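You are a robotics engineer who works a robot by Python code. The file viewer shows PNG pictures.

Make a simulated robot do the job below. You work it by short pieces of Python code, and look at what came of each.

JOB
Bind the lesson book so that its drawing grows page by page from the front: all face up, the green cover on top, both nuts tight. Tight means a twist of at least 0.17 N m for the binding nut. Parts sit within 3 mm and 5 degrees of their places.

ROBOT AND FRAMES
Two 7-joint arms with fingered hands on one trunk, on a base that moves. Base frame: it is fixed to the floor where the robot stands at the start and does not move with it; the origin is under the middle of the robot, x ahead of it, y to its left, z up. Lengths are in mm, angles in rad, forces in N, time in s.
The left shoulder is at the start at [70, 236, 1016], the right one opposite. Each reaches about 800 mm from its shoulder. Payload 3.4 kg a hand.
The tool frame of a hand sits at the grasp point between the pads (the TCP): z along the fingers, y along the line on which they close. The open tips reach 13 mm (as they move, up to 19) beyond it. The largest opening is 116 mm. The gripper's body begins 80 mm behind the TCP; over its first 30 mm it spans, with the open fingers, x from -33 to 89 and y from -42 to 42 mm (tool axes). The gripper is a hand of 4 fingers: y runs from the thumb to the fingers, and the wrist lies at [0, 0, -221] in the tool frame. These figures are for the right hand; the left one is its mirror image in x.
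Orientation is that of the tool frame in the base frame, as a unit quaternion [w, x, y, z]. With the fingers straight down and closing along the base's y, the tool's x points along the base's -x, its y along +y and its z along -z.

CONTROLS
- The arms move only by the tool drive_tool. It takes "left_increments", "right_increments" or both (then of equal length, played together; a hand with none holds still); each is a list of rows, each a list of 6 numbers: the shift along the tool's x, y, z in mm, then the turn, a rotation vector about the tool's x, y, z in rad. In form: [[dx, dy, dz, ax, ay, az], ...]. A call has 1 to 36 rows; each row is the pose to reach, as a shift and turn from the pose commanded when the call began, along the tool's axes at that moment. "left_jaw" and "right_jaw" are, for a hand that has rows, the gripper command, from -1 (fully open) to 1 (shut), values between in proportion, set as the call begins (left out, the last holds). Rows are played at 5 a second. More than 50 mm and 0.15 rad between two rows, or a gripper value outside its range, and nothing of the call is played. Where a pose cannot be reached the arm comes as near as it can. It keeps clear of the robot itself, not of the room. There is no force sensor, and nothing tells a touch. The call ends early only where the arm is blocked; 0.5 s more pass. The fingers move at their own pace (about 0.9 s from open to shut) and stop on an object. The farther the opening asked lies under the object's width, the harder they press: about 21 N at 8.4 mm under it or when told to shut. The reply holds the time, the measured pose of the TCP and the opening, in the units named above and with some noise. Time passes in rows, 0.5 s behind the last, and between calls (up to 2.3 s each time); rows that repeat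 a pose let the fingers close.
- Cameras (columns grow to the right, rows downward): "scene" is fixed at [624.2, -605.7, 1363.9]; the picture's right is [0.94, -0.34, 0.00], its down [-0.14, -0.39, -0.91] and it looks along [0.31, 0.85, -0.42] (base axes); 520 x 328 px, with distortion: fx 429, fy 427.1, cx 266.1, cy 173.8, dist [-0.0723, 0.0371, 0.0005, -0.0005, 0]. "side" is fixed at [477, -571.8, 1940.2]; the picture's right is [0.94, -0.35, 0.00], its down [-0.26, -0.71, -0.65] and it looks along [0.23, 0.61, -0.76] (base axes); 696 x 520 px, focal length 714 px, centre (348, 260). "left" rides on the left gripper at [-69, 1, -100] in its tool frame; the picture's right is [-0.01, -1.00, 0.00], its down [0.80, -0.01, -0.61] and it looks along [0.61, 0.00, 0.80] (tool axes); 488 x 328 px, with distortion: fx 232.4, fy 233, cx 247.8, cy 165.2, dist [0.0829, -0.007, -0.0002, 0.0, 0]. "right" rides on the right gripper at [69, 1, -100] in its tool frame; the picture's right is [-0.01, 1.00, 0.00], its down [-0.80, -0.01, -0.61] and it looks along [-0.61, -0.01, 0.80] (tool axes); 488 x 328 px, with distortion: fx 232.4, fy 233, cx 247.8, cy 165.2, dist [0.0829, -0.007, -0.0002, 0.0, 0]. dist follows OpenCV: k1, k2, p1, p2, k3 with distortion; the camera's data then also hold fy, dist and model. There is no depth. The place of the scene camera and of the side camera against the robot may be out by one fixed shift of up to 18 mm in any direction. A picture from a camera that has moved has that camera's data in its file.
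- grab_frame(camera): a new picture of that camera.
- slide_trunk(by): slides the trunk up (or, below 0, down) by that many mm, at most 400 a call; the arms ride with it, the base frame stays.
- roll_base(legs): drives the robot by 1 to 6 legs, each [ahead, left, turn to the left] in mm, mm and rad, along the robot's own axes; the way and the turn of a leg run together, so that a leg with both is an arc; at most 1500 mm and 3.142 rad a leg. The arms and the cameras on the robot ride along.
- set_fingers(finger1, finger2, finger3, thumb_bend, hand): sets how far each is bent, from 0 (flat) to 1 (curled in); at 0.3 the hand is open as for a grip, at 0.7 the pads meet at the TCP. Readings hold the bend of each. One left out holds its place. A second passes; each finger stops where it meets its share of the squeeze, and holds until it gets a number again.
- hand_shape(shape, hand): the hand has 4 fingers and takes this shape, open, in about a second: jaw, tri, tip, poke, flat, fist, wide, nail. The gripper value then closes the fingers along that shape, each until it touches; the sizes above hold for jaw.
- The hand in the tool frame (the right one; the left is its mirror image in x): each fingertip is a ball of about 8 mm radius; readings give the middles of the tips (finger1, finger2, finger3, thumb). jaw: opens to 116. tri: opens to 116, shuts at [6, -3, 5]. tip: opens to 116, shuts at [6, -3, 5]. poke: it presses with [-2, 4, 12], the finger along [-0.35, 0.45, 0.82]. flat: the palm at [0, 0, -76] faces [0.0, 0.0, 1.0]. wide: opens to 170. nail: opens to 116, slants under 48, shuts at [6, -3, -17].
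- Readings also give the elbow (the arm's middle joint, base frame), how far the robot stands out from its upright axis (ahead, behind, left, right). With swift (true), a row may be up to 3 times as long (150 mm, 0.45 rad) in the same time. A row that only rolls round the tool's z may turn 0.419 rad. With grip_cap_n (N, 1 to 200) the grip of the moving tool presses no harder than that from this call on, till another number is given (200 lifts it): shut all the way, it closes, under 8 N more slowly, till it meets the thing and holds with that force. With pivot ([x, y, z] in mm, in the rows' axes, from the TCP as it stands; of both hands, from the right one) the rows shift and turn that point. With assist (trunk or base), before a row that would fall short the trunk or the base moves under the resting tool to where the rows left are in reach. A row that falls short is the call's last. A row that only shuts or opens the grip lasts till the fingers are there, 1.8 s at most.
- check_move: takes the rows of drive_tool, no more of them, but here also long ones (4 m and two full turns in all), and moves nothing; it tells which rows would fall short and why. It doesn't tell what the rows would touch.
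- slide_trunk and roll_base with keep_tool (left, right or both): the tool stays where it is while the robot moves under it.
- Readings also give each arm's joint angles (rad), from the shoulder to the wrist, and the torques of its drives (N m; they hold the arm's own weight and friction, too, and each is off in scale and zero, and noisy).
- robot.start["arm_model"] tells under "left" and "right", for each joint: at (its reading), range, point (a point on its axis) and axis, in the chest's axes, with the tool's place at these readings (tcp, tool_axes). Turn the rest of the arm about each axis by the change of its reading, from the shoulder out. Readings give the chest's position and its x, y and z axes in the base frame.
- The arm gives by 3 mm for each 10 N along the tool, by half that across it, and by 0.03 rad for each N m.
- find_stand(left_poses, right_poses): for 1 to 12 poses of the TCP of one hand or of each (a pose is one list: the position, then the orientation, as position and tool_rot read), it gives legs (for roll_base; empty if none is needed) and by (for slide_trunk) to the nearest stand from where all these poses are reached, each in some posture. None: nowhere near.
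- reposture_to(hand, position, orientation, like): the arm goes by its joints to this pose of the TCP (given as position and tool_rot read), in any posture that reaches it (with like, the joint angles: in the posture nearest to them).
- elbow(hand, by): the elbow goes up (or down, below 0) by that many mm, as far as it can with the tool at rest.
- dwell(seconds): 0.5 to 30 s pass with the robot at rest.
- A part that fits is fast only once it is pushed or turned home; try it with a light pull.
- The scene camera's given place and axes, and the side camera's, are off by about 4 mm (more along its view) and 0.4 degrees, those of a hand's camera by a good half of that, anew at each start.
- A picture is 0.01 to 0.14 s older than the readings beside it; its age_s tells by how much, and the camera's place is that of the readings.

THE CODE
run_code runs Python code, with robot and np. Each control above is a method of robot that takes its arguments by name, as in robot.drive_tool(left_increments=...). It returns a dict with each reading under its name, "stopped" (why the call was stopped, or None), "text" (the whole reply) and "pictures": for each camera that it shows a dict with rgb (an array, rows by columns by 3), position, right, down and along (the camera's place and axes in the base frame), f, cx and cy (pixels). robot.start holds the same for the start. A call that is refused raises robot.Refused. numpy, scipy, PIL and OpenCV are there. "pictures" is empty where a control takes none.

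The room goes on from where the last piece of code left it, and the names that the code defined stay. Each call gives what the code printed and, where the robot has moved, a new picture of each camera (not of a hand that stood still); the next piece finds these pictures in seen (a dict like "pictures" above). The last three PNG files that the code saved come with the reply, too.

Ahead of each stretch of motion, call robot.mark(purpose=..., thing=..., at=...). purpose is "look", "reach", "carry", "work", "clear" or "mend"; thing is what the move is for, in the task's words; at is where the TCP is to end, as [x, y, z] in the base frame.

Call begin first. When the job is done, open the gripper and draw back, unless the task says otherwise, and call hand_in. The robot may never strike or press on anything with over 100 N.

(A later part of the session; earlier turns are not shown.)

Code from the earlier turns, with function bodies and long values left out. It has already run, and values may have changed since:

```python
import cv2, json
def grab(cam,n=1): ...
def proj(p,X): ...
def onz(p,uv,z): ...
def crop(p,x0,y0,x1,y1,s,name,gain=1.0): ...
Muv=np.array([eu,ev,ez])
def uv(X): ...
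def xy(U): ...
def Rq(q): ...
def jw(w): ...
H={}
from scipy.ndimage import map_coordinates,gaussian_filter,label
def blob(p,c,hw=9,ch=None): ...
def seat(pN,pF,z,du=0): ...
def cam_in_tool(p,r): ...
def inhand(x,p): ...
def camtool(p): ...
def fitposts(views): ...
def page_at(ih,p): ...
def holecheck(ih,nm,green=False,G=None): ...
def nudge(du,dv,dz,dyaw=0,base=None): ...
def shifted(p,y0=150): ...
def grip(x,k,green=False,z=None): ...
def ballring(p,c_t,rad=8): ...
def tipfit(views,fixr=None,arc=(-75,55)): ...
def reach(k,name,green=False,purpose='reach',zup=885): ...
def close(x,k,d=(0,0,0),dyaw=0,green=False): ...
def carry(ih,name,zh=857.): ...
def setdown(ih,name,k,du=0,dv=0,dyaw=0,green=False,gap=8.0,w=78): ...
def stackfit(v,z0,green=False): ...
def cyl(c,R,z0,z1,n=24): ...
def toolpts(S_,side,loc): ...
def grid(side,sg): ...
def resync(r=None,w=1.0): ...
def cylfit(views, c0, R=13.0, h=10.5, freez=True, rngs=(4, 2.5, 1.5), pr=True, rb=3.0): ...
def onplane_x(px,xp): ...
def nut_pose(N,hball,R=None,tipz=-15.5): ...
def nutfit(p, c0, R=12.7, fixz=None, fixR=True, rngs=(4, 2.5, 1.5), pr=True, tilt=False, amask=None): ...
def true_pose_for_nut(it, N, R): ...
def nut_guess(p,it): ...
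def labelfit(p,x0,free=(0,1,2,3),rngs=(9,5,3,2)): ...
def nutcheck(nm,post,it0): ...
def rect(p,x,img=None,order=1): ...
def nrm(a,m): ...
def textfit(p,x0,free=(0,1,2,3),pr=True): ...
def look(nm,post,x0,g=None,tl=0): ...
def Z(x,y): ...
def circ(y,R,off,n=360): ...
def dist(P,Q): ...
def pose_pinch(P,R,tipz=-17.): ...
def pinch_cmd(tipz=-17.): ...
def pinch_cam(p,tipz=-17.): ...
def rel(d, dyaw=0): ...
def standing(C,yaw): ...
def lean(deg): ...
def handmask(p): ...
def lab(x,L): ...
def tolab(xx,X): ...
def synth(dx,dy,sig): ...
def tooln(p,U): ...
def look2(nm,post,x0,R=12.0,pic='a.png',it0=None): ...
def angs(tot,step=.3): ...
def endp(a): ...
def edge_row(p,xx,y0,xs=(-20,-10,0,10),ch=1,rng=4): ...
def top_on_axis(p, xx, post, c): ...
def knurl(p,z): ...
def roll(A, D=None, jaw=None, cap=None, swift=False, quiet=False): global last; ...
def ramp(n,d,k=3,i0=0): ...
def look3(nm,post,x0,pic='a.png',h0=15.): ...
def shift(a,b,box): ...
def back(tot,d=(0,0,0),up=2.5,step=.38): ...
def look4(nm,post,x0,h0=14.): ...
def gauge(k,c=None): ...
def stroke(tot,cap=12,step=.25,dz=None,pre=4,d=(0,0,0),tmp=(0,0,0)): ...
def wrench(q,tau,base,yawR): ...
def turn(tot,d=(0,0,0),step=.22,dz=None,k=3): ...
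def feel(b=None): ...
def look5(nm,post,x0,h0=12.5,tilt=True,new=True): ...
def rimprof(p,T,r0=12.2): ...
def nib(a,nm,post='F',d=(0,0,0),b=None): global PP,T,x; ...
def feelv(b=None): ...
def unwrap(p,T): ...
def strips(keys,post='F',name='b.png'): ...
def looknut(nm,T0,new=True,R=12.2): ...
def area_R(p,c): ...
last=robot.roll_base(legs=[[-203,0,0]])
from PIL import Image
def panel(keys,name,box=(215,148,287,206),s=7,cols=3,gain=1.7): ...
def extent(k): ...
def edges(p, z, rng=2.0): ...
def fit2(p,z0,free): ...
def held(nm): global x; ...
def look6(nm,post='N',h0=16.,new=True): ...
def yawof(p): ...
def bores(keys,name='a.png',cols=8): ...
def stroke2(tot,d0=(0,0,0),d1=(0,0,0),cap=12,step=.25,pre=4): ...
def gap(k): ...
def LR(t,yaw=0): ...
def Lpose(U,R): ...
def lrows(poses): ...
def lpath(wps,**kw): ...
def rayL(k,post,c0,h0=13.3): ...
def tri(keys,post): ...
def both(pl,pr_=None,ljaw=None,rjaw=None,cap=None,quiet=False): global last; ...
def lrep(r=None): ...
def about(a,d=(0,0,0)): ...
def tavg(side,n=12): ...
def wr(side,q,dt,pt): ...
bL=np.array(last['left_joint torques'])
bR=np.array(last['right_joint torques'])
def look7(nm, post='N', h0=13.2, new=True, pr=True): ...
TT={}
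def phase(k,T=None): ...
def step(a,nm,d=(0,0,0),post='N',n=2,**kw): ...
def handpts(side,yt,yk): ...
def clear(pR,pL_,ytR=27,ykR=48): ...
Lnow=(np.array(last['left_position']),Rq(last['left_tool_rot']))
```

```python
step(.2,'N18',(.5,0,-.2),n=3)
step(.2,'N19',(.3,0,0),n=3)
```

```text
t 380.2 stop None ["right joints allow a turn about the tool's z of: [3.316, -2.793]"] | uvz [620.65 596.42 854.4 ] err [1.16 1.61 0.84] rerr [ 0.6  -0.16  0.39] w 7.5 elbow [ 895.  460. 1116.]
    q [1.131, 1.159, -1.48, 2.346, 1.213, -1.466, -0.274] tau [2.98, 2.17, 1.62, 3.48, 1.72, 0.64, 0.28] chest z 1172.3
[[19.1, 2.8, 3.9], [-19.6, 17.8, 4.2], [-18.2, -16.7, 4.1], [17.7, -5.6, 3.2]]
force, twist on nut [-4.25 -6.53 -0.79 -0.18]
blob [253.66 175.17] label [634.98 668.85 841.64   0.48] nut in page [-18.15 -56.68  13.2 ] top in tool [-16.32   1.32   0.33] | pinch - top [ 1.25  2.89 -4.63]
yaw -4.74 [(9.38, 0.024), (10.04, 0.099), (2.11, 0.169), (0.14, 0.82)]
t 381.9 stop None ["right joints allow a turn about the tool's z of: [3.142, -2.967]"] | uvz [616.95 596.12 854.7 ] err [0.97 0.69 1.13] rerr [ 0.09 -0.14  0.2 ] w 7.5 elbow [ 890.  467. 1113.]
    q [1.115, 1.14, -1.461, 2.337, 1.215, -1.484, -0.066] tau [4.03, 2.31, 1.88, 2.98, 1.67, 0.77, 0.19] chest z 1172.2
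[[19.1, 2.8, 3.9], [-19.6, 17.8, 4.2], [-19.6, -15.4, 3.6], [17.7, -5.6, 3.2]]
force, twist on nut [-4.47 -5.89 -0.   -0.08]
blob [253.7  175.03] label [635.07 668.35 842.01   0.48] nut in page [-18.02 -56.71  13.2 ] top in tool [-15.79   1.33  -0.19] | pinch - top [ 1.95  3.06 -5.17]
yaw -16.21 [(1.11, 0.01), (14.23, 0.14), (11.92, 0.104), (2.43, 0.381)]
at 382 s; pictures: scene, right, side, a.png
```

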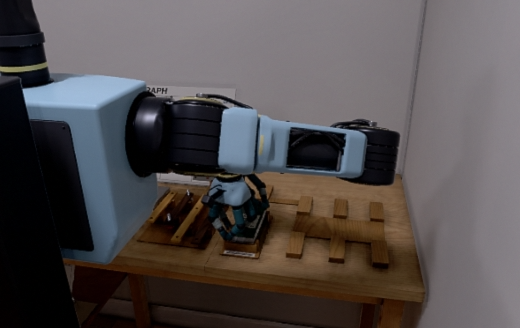

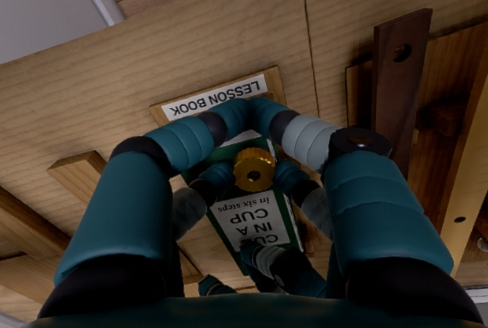

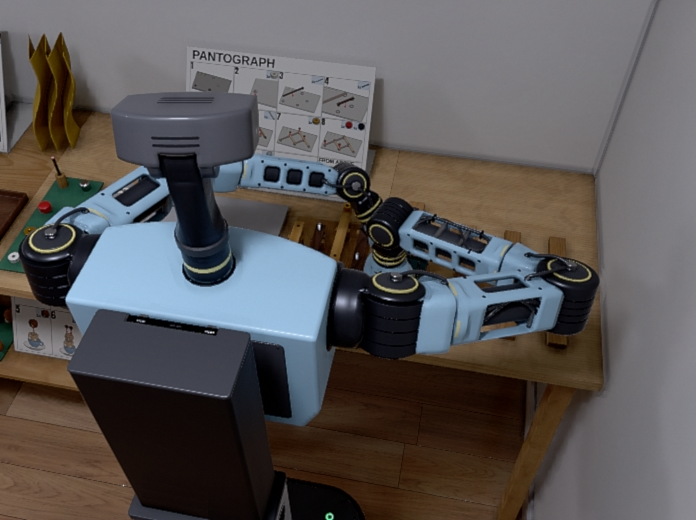

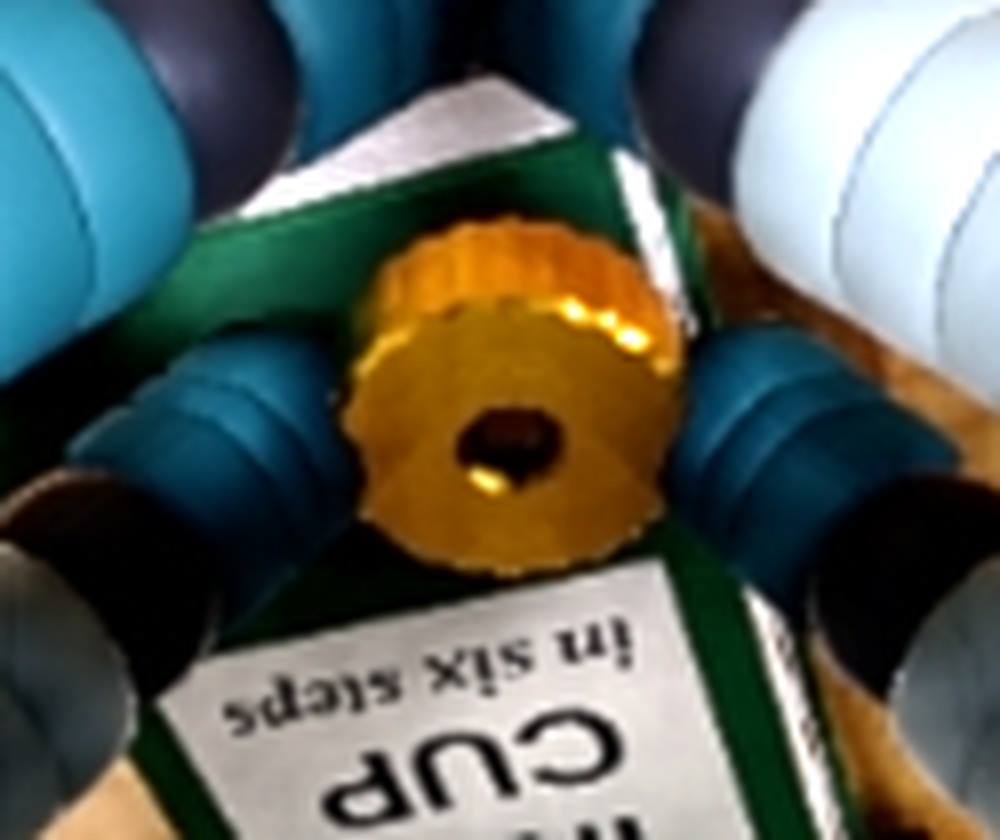

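```python
def centre(k,h0=13.2):
    # refine the top centre from the outline (front lower rim, back upper rim, bore)
    p=H[k];z,res,n,obs=fit2(p,np.r_[TT[k],0,0,12.2,8.75,3.4],[0,1,5,6,7]);return z[:3]
def sides(keys,name='a.png',world=False):
    ims=[]
    for k in keys:
        p=H[k];T=centre(k);cam=uv(p['position'])-T;a0=np.arctan2(cam[1],cam[0]) if not world else np.radians(world)
        def samp(Q):
            q=proj(p,xy(Q.reshape(-1,3)));return np.stack([map_coordinates(p['rgbf'][...,c],[q[:,1],q[:,0]],order=3).reshape(Q.shape[:-1]) for c in range(3)],-1)
        a=a0+np.radians(np.arange(-75,75,.16));zz=np.arange(2.5,-11.5,-.1)
        A=samp(T+np.stack([np.outer(0*zz+12.2,np.cos(a)),np.outer(0*zz+12.2,np.sin(a)),np.outer(zz,0*a+1)],-1))
        a=a0+np.radians(np.arange(135,225,.16));rr=np.linspace(10,14.5,len(zz))
        B=samp(T+np.stack([np.outer(rr,np.cos(a)),np.outer(rr,np.sin(a)),np.outer(0*rr,0*a+1)],-1))
        im=np.hstack([A,B]);im=(255*np.clip(im/150,0,1)**.7).astype(np.uint8).copy();cv2.putText(im,k,(2,16),0,.6,(255,0,255),2);ims.append(im);print(k,T-TT[k],phase(k,T))
    Image.fromarray(np.vstack(ims)).save(name)
sides(['N12','N14','N15','N16','N17','N18','N19'])
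```

```text
N12 [ 0.39 -0.17  0.  ] [(1.26, 0.122), (3.03, 0.224), (13.23, 0.141), (1.69, 0.228)]
N14 [-0.18  0.1   0.  ] [(14.8, 0.098), (14.66, 0.247), (11.36, 0.157), (5.58, 0.295)]
N15 [-0.24  0.2   0.  ] [(11.1, 0.08), (11.59, 0.176), (0.91, 0.257), (3.3, 0.245)]
N16 [0.03 0.07 0.  ] [(4.12, 0.055), (4.04, 0.135), (7.05, 0.241), (7.62, 0.253)]
N17 [0.01 0.2  0.  ] [(13.29, 0.046), (13.56, 0.094), (13.69, 0.153), (0.49, 0.402)]
N18 [ 0.05 -0.09  0.  ] [(9.07, 0.024), (9.81, 0.1), (2.5, 0.141), (14.83, 0.845)]
N19 [0.21 0.51 0.  ] [(12.95, 0.005), (13.85, 0.092), (1.09, 0.055), (1.12, 0.397)]
at 382 s; pictures: a.png
```

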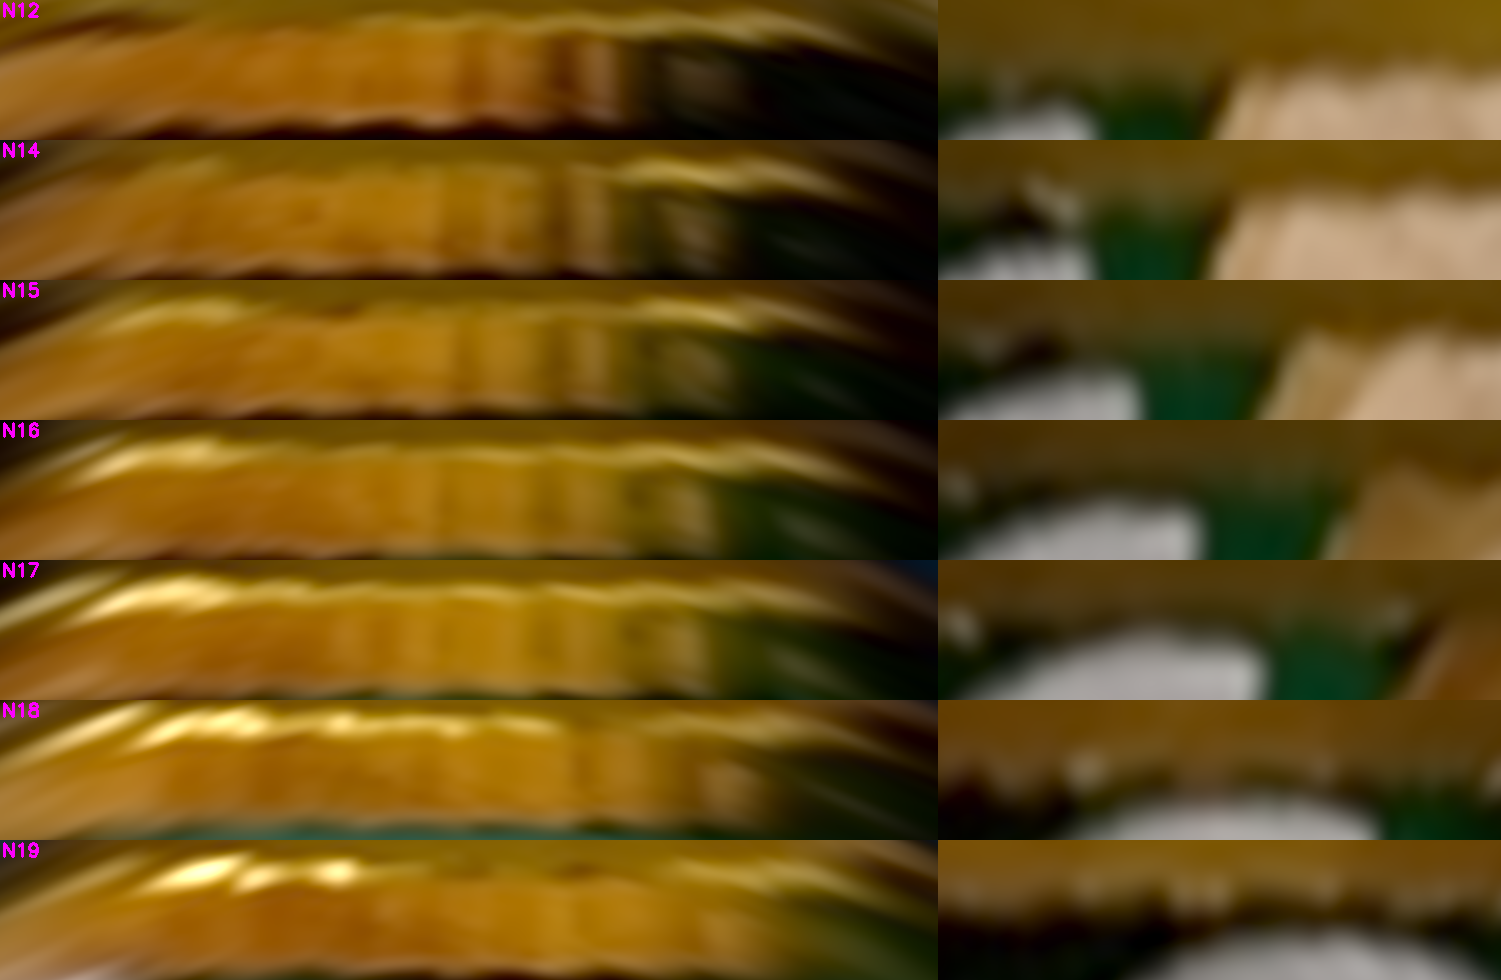

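```python
step(.24,'N20',(-.8,-1.5,-.1),n=3)
def rback(a,d=(0,0,0),w=32):
    A=np.r_[0,-angs(a,.3)];robot.mark(purpose='work',thing='binding nut',at=endp(-a))
    roll(A,ramp(len(A),d,3,1),jaw=jw(w),swift=True)
rback(.98,(-.3,0,0));look7('N21');print(yawof(H['N21']),phase('N21'));feel(bR)
```

```text
t 383.3 stop None ["right joints allow a turn about the tool's z of: [2.793, -3.142]"] | uvz [613.6  598.27 854.2 ] err [2.71 2.63 0.72] rerr [ 0.16 -0.25  0.02] w 7.8 elbow [ 885.  470. 1111.]
    q [1.154, 1.122, -1.492, 2.339, 1.225, -1.485, 0.195] tau [3.36, -0.56, 0.03, 4.68, 2.81, 1.09, 0.29] chest z 1167.5
[[19.1, 2.8, 3.9], [-19.6, 17.8, 4.2], [-19.6, -15.4, 3.6], [17.7, -5.6, 3.2]]
force, twist on nut [ -8.02 -10.77  -0.56  -0.15]
blob [253.79 176.1 ] label [635.26 669.61 841.52   0.44] nut in page [-17.88 -56.45  13.2 ] top in tool [-16.28   1.37  -0.52] | pinch - top [ 2.44  2.07 -5.5 ]
yaw -30.13 [(3.85, 0.017), (0.37, 0.118), (1.05, 0.124), (11.1, 0.369)]
t 386.1 stop None ["right joints allow a turn about the tool's z of: [3.84, -2.094]"] | uvz [630.26 595.59 853.8 ] err [1.49 0.12 0.35] rerr [ 0.13 -0.3  -0.2 ] w 31.6 elbow [ 898.  454. 1122.]
    q [1.171, 1.196, -1.518, 2.358, 1.23, -1.45, -0.826] tau [6.18, 2.75, 3.01, 1.55, 0.23, 0.43, 0.12] chest z 1169.1
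[[19.0, 23.7, 5.2], [-19.3, 23.8, 4.6], [-18.7, -24.0, 5.1], [19.3, -23.5, 4.6]]
blob [253.29 181.14] label [635.77 667.71 842.62  -0.1 ] nut in page [-16.88 -56.06  13.2 ] top in tool [-19.86   1.1   -0.71] | pinch - top [ 1.   -0.15 -5.71]
25.81156269867371 [(12.89, 0.112), (13.9, 0.17), (13.84, 0.243), (14.26, 0.542)]
force, twist on nut [-0.88 -0.26  1.15  0.03]
at 386 s; pictures: scene, right, side, a.png
```

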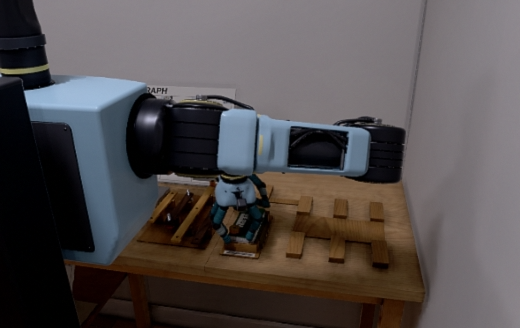

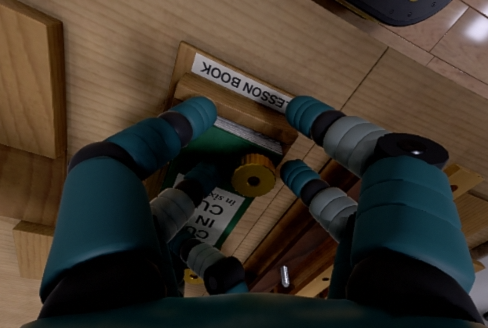

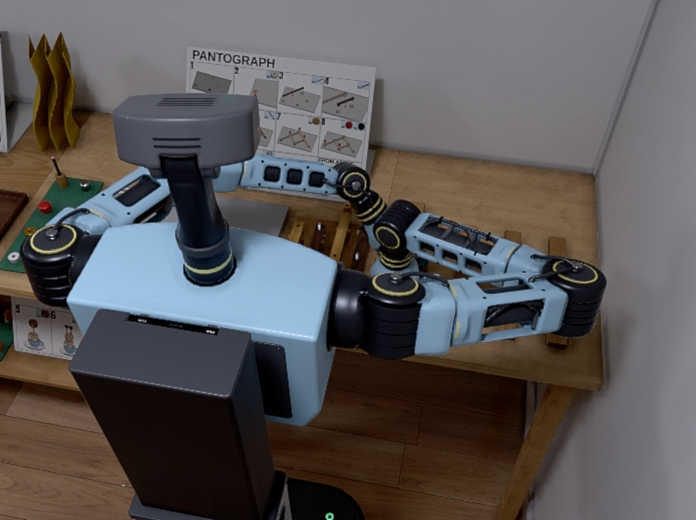

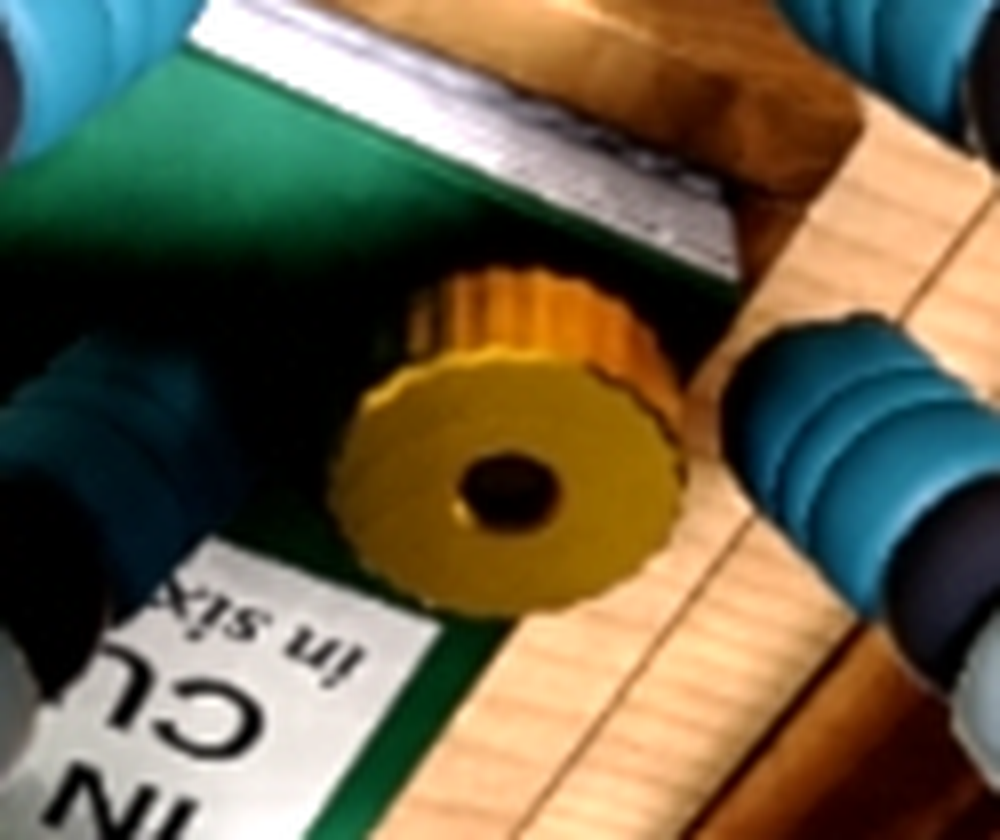

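```python
H['L2']=grab('left',16)
A=[np.clip((H[k]['rgbf'][155:230,375:445]/160)**.7*255,0,255).astype(np.uint8) for k in ('L1','L2')]
Image.fromarray(np.hstack(A)).resize((1540,825),Image.BICUBIC).save('b.png')
# tooth count from an open view
for k in ('N10','N21'):
    p=H[k];T=centre(k);cam=uv(p['position'])-T;a0=np.arctan2(cam[1],cam[0])
    a=a0+np.radians(np.arange(-60,60,.25));rr=np.arange(10.6,13.9,.05)
    Q=T+np.stack([np.outer(rr,np.cos(a)),np.outer(rr,np.sin(a)),np.outer(0*rr-8.75,0*a+1)],-1);q=proj(p,xy(Q.reshape(-1,3)))
    s=map_coordinates(p['rgbf'][...,0],[q[:,1],q[:,0]],order=3).reshape(len(rr),-1);f=s.sum(0)/gaussian_filter(s[:8].mean(0),12)*.05;f=f-gaussian_filter(f,35)
    print(k,[(n,round(abs((np.hanning(len(a))*f*np.exp(-1j*n*a)).mean()),3)) for n in range(18,31)])
```

```text
N10 [(18, np.float64(0.007)), (19, np.float64(0.004)), (20, np.float64(0.008)), (21, np.float64(0.012)), (22, np.float64(0.016)), (23, np.float64(0.023)), (24, np.float64(0.032)), (25, np.float64(0.039)), (26, np.float64(0.042)), (27, np.float64(0.042)), (28, np.float64(0.037)), (29, np.float64(0.031)), (30, np.float64(0.023))]
N21 [(18, np.float64(0.022)), (19, np.float64(0.021)), (20, np.float64(0.018)), (21, np.float64(0.015)), (22, np.float64(0.022)), (23, np.float64(0.034)), (24, np.float64(0.044)), (25, np.float64(0.048)), (26, np.float64(0.048)), (27, np.float64(0.045)), (28, np.float64(0.039)), (29, np.float64(0.032)), (30, np.float64(0.024))]
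at 389 s; pictures: b.png
```

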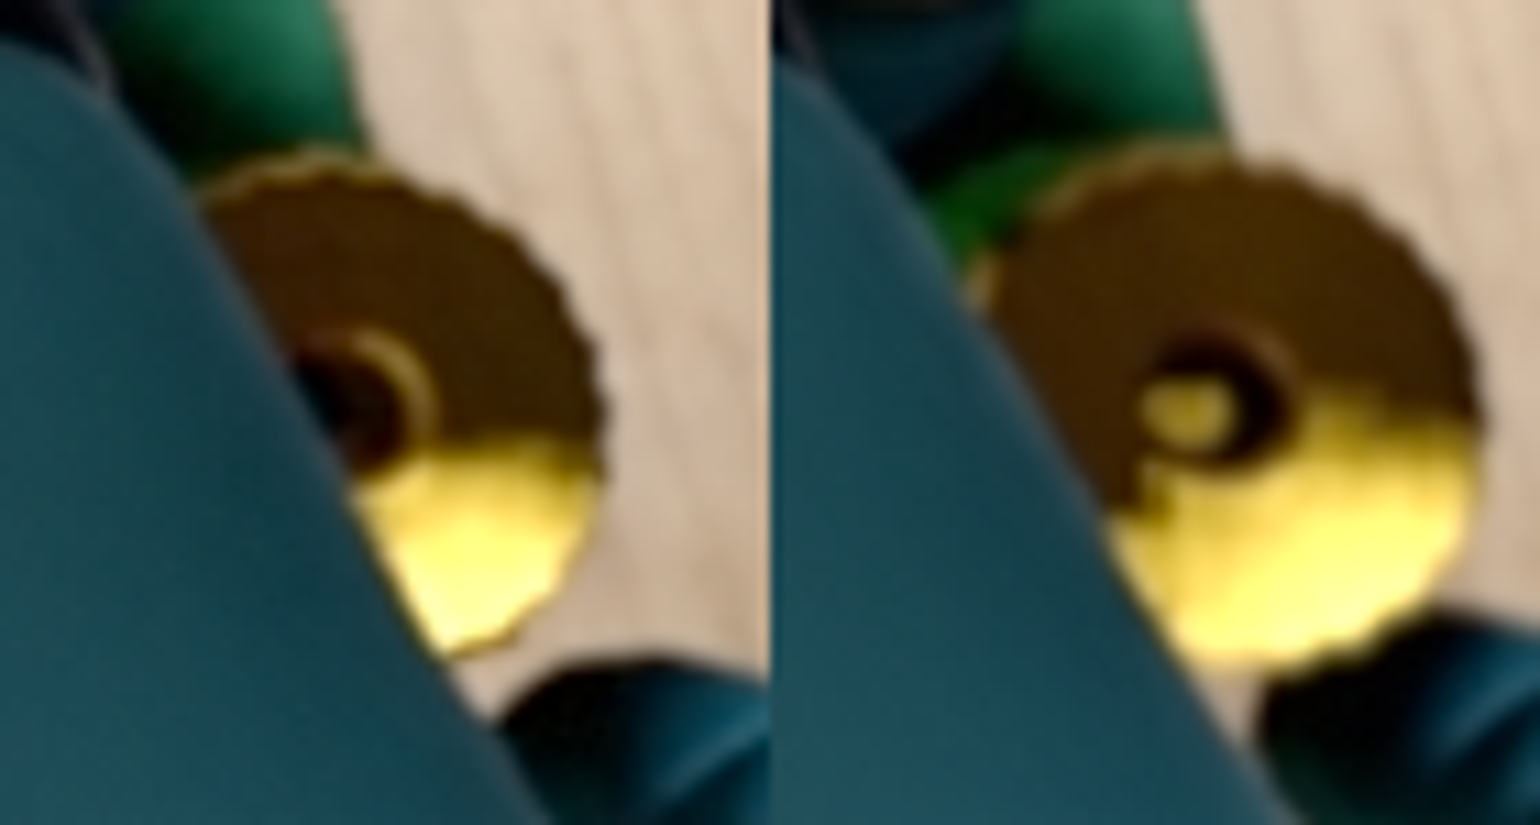

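```python
lrep()
print('left force',wr('left',last['left_joint angles'],np.array(last['left_joint torques'])-bL,[19,0,5]))
for k in ('L1','L2'):print(uv(H[k]['position']),Muv@H[k]['along'],Muv@H[k]['right'])
A=[np.clip((H[k]['rgbf'][:300]/200)**.65*255,0,255).astype(np.uint8) for k in ('L1','L2')]
Image.fromarray(np.vstack(A)).resize((1122,1380),Image.BICUBIC).save('b.png')
```

```text
LEFT tcp [657.92 695.3  865.7 ] err [0.2  1.79 5.42] rerr [ 0.24 -0.06  0.08] low tips [643.84 697.51 853.1 ] [645.44 690.64 849.83] elbow [ 258.  587. 1130.] 
    q [1.449, -0.195, -1.89, 1.002, -0.951, 0.728, -2.487] tau [6.37, -2.58, 1.18, 1.92, 0.16, 1.69, 0.13] [[-18.8, 9.0, 6.8], [19.0, -0.8, 0.5], [18.8, -7.2, 4.9], [-19.0, 2.0, 0.7]]
left force [ -0.11  -6.37 -12.46]
[647.38 696.5  988.2 ] [ 0.05 -0.02 -1.  ] [-0.2  -0.98  0.01]
[646.48 697.94 987.3 ] [ 0.05 -0.01 -1.  ] [-0.2  -0.98  0.  ]
at 389 s; pictures: b.png
```

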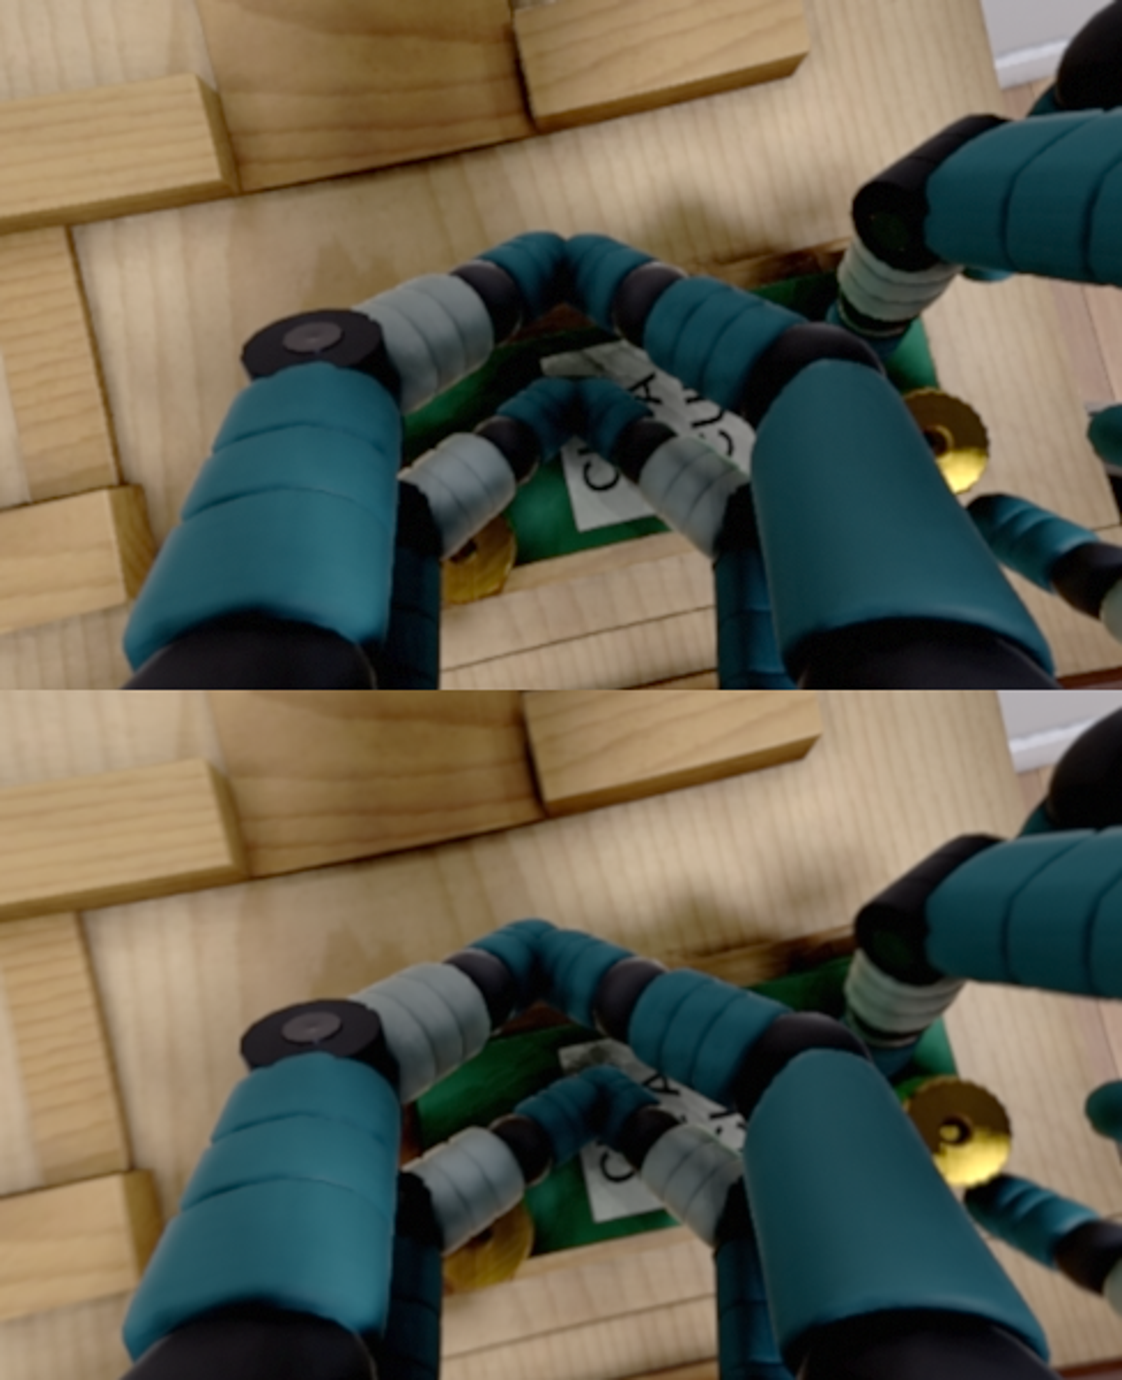

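```python
def lrim(k,c0,lo=-135,hi=-25,zt=855.4,pr=True):
    # teeth of the top rim against the table, seen from the left camera; angles in the table frame
    p=H[k];T=uv(onz(p,np.array([c0],float),zt)[0]);g=p['rgbf'][...,2];a=np.radians(np.arange(lo,hi,.5));rr=np.arange(9.5,15.5,.05)
    for it in range(4):
        Q=T+np.stack([np.outer(rr,np.cos(a)),np.outer(rr,np.sin(a)),np.zeros((len(rr),len(a)))],-1);q=proj(p,xy(Q.reshape(-1,3)))
        s=map_coordinates(g,[q[:,1],q[:,0]],order=3).reshape(len(rr),-1);i,o=s[:10].mean(0),s[-10:].mean(0)
        r=rr[0]+np.clip((o-s)/np.maximum(o-i,10),0,1).sum(0)*.05
        A=np.c_[np.cos(a),np.sin(a),np.cos(24*a),np.sin(24*a)];c=np.linalg.lstsq(A,r-12.2,rcond=None)[0];T=T+[c[0],c[1],0]
    ph=np.degrees(np.arctan2(c[3],c[2]))/24%15
    if pr:print(k,'centre',T,'phase %.2f amp %.3f res %.3f'%(ph,np.hypot(c[2],c[3]),np.std(r-12.2-A@c)))
    return ph,a,r
import matplotlib
```

```text
Traceback (most recent call last):
  File "code211", line 12, in <module>
    import matplotlib
ModuleNotFoundError: No module named 'matplotlib'
at 389 s; pictures: none, as the robot has not moved
```

```python
im=np.full((400,1200,3),255,np.uint8)
for j,(k,c0) in enumerate((('L1',(407,191.5)),('L2',(415.5,191.5)))):
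    ph,a,r=lrim(k,c0,-120,-30)
    cv2.polylines(im,[np.c_[(np.degrees(a)+130)*10,100+200*j-(r-12.2)*150].astype(np.int32)],False,(0,0,0),1)
for d in range(0,1200,150):cv2.line(im,(d,0),(d,400),(200,200,255),1)
Image.fromarray(im).save('b.png')
```

```text
L1 centre [621.51 611.79 855.4 ] phase 4.82 amp 0.134 res 0.093
L2 centre [620.49 609.84 855.4 ] phase 14.65 amp 0.092 res 0.083
at 389 s; pictures: b.png
```

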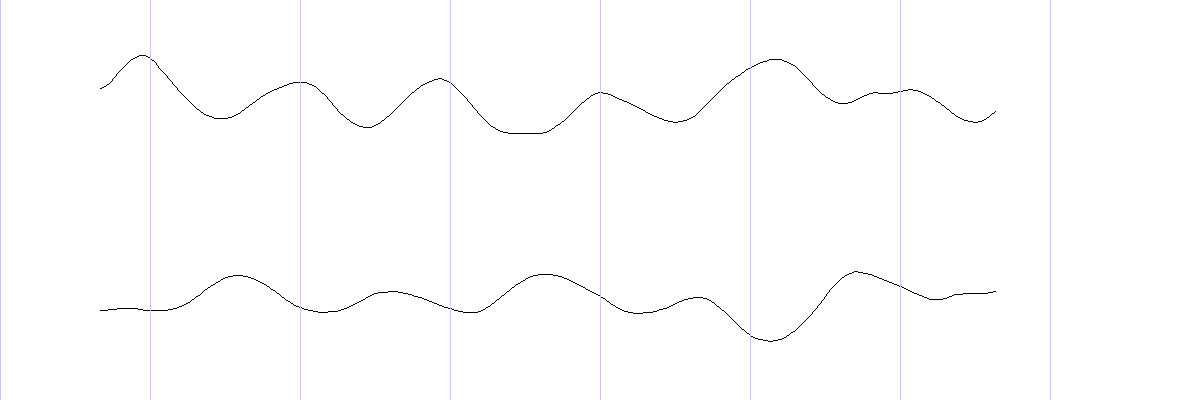

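```python
CL=[415.5,191.5]
def lph(nm,lo=-120,hi=-30):
    p=H[nm+'l']=grab('left',10);c=proj(p,xy([620.5,610,855.4]))[0];return lrim(nm+'l',c,lo,hi)[0]
robot.mark(purpose='work',thing='binding nut',at=endp(0))
roll(np.zeros(7),ramp(7,(-.6,0,.4),2),jaw=1,cap=200);feel(bR);look7('N22');lph('N22')
for nm in ('N23','N24'):
    step(.09,nm);lph(nm)
lrep();crop(H['N24l'],360,140,480,250,8,'b.png',1.5)
```

```text
t 391.7 stop None ["right joints allow a turn about the tool's z of: [3.84, -2.094]"] | uvz [628.86 595.18 855.6 ] err [ 0.69 -0.28  1.75] rerr [0.23 0.03 0.21] w 0.0 elbow [ 896.  455. 1121.]
    q [1.175, 1.196, -1.513, 2.353, 1.241, -1.449, -0.84] tau [4.24, 2.73, 0.95, 1.13, 0.27, 0.14, 0.2] chest z 1169.3
[[20.3, 6.5, 6.2], [-18.7, 13.7, 5.2], [-19.5, -12.7, 5.2], [18.2, 2.8, 1.9]]
force, twist on nut [-0.16 -0.51 -5.49 -0.03]
blob [251.61 178.17] label [616.32 729.26 790.45  -0.08] nut in page [-15.81 -80.38  13.2 ] top in tool [-61.94   0.89  51.06] | pinch - top [ 19.51 -38.3   45.79]
N22l centre [620.88 609.31 855.4 ] phase 11.39 amp 0.130 res 0.120
t 392.7 stop None ["right joints allow a turn about the tool's z of: [3.665, -2.269]"] | uvz [627.07 595.6  856.1 ] err [0.48 0.86 2.25] rerr [0.23 0.01 0.25] w 0.0 elbow [ 894.  456. 1121.]
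    q [1.168, 1.187, -1.506, 2.354, 1.237, -1.457, -0.74] tau [3.79, 2.58, 1.55, 2.36, 0.86, 0.65, 0.26] chest z 1169.3
[[20.3, 6.5, 6.2], [-19.4, 14.1, 4.6], [-19.5, -12.7, 5.2], [18.2, 2.8, 1.9]]
force, twist on nut [-3.12 -2.44 -3.39 -0.16]
blob [250.85 178.02] label [625.21 706.84 812.18  -0.51] nut in page [-15.27 -73.18  13.2 ] top in tool [-43.81   0.02  30.05] | pinch - top [  8.6  -23.13  24.93]
yaw 21.13 [(5.3, 0.005), (11.76, 0.273), (13.98, 0.149), (12.61, 0.033)]
N23l centre [620.76 609.33 855.4 ] phase 7.24 amp 0.179 res 0.108
t 393.6 stop None ["right joints allow a turn about the tool's z of: [3.665, -2.269]"] | uvz [625.97 597.15 854.8 ] err [1.02 3.01 0.95] rerr [ 0.3  -0.15  0.18] w 0.0 elbow [ 895.  457. 1121.]
    q [1.161, 1.18, -1.501, 2.356, 1.232, -1.464, -0.642] tau [3.39, 1.45, 1.84, 2.08, 0.98, 0.7, 0.26] chest z 1169.3
[[20.3, 6.5, 6.2], [-19.4, 14.1, 4.6], [-19.0, -13.2, 5.0], [18.2, 2.8, 1.9]]
force, twist on nut [-3.72 -2.7  -3.64 -0.17]
blob [250.62 178.14] label [626.86 713.71 808.71  -0.81] nut in page [-14.53 -74.72  13.2 ] top in tool [-47.4   -0.11  34.12] | pinch - top [  7.23 -27.38  28.96]
yaw 15.91 [(12.61, 0.013), (0.63, 0.074), (8.8, 0.094), (7.42, 0.019)]
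N24l centre [620.17 610.97 855.4 ] phase 4.35 amp 0.157 res 0.150
LEFT tcp [657.84 693.36 865.1 ] err [ 0.11 -0.15  4.82] rerr [-0.07  0.25  0.1 ] low tips [643.69 695.49 852.56] [645.32 690.24 849.98] elbow [ 257.  587. 1126.] 
    q [1.449, -0.197, -1.89, 1.002, -0.948, 0.733, -2.485] tau [8.0, -0.55, 1.87, -0.16, -0.4, 0.36, -0.04] [[-19.2, 8.6, 6.5], [19.0, -0.8, 0.5], [18.6, -5.6, 4.2], [-19.2, 2.5, 0.9]]
at 394 s; pictures: scene, right, side, a.png, b.png
```

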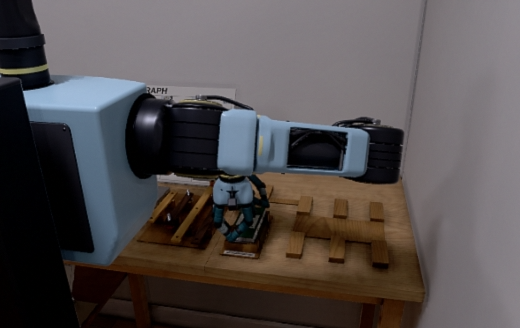

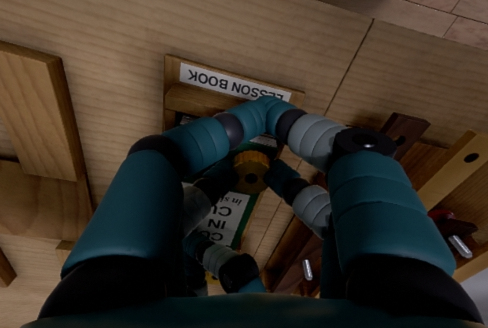

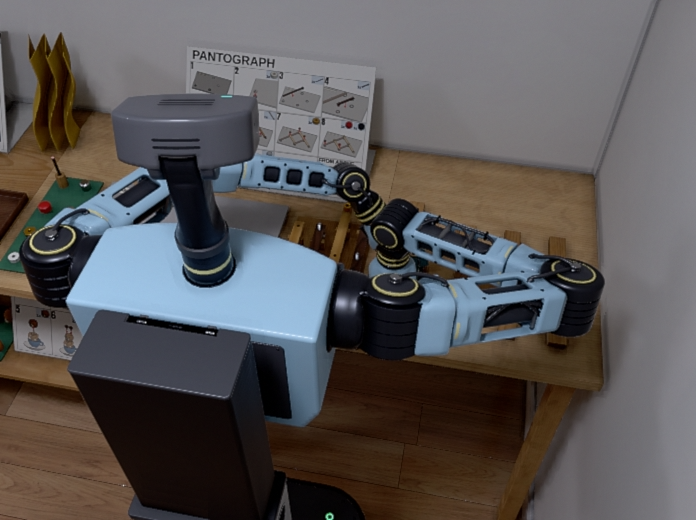

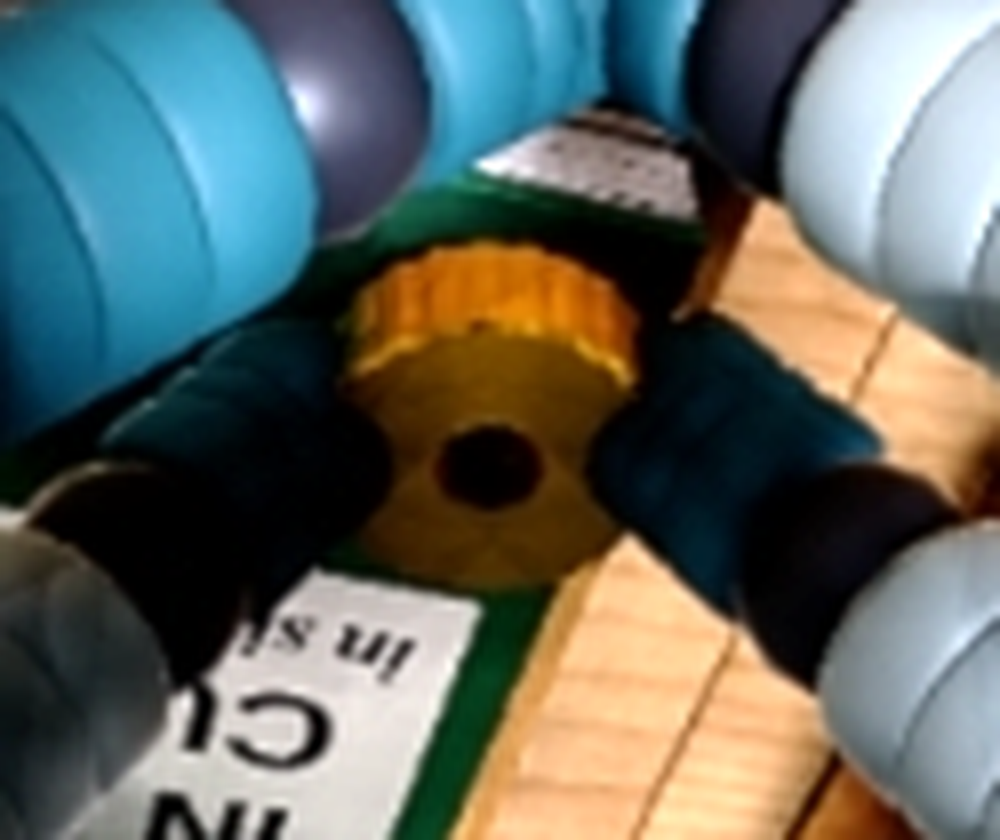

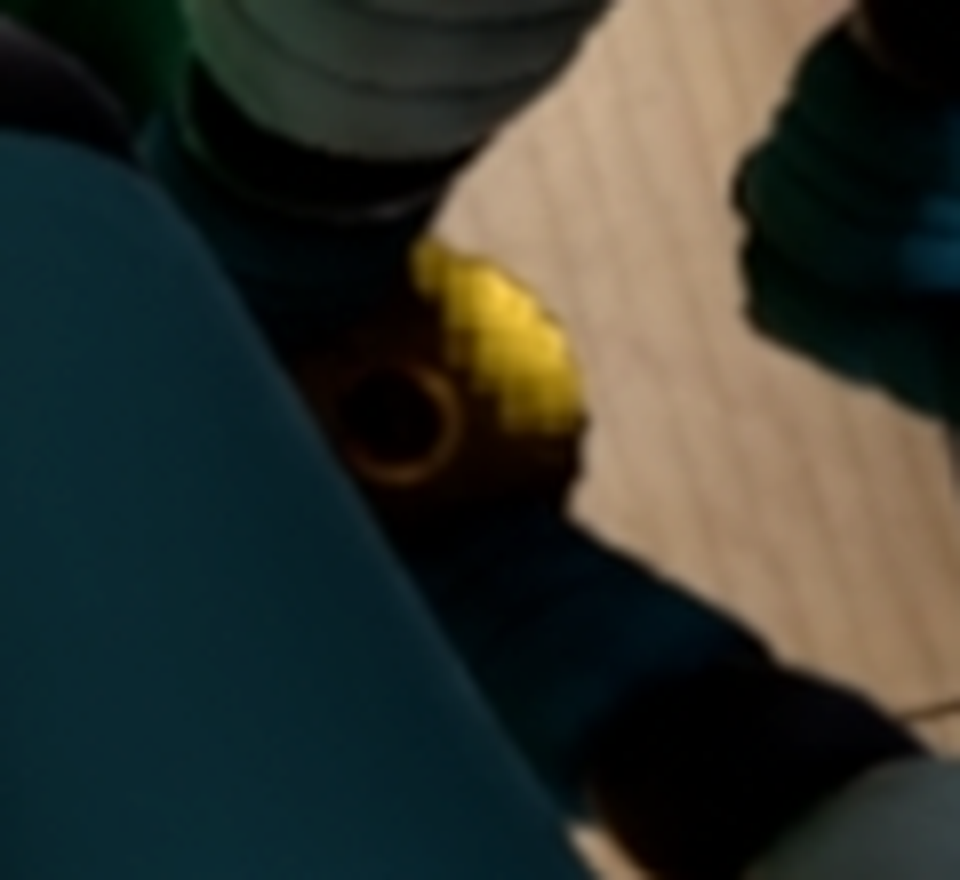

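```python
def knurl(k):
    p=H[k];c=blob(p,(251,178),10,ch=1)[0];T=uv(onz(p,c[None],nut_guess(p,[-19.3,0,.5])[2])[0]);t,R=camtool(p);ax=Muv@R[:,0];a0=np.arctan2(ax[1],ax[0])
    a=a0+np.radians(np.arange(-60,60,.1));zz=np.arange(1.5,-11,-.1)
    Q=T+np.stack([np.outer(0*zz+12.2,np.cos(a)),np.outer(0*zz+12.2,np.sin(a)),np.outer(zz,0*a+1)],-1);q=proj(p,xy(Q.reshape(-1,3)))
    A=np.stack([map_coordinates(p['rgbf'][...,j],[q[:,1],q[:,0]],order=3).reshape(Q.shape[:-1]) for j in range(3)],-1)
    out=[]
    for sl in (slice(40,85),slice(90,118)):
        s=np.log(A[sl,:,0].mean(0)+10);s=s-gaussian_filter(s,70,mode='nearest');z=(np.hanning(len(a))*s*np.exp(-24j*(a-a0))).mean()
        out+=[round(float(np.degrees(-np.angle(z))/24%15),1),round(float(abs(z))*4,3)]
    return c,out,A
def kshow(keys,name='a.png'):
    ims=[]
    for k in keys:
        c,o,A=knurl(k);print(k,'yaw %.1f'%yawof(H[k]),'bore',c,'phase in hand',o)
        im=(255*np.clip(A/np.percentile(A[...,0],95),0,1)**.9).astype(np.uint8).copy();cv2.putText(im,k,(2,16),0,.6,(255,0,255),2);ims.append(im)
    Image.fromarray(np.vstack(ims)).save(name)
def st(a,nm,d=(0,0,0),n=2):
    robot.mark(purpose='work',thing='binding nut',at=endp(a))
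    f=np.arange(1,n+1)/n;roll(a*f,np.outer(f,d));feel(bR);H[nm]=grab('right',12);H[nm+'l']=grab('left',8)
st(.12,'N25',(.5,.3,0));st(.12,'N26',(.3,0,0))
kshow(['N22','N23','N24','N25','N26'])
```

```text
t 394.5 stop None ["right joints allow a turn about the tool's z of: [3.491, -2.443]"] | uvz [624.96 594.63 856.3 ] err [1.75 0.74 2.45] rerr [ 0.36 -0.33  0.06] w 0.0 elbow [ 894.  460. 1117.]
    q [1.15, 1.175, -1.491, 2.358, 1.227, -1.468, -0.513] tau [3.32, 2.66, 1.42, 1.84, 0.89, 0.41, 0.28] chest z 1169.3
[[20.3, 6.5, 6.2], [-18.6, 14.4, 4.8], [-18.9, -13.1, 5.4], [18.2, 2.8, 1.9]]
force, twist on nut [-2.01 -2.79 -4.15 -0.16]
t 395.4 stop None ["right joints allow a turn about the tool's z of: [3.491, -2.618]"] | uvz [622.09 594.49 854.6 ] err [0.89 0.88 0.74] rerr [ 0.45 -0.16  0.03] w 0.0 elbow [ 892.  461. 1121.]
    q [1.166, 1.168, -1.513, 2.358, 1.222, -1.459, -0.382] tau [3.84, 1.75, 1.53, 1.9, 0.75, 0.47, 0.33] chest z 1170.4
[[20.3, 6.5, 6.2], [-18.6, 14.4, 4.8], [-18.9, -13.1, 5.4], [18.2, 2.8, 1.9]]
force, twist on nut [-2.29 -2.2  -3.57 -0.2 ]
N22 yaw 26.3 bore [251.61 178.16] phase in hand [13.2, 0.046, 14.6, 0.051]
N23 yaw 21.1 bore [250.85 178.02] phase in hand [14.2, 0.036, 0.6, 0.052]
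N24 yaw 15.9 bore [250.62 178.14] phase in hand [14.9, 0.022, 1.2, 0.045]
N25 yaw 9.0 bore [250.89 178.  ] phase in hand [1.0, 0.012, 1.5, 0.041]
N26 yaw 2.1 bore [251.2  177.72] phase in hand [3.2, 0.013, 2.5, 0.035]
at 395 s; pictures: scene, right, side, a.png
```

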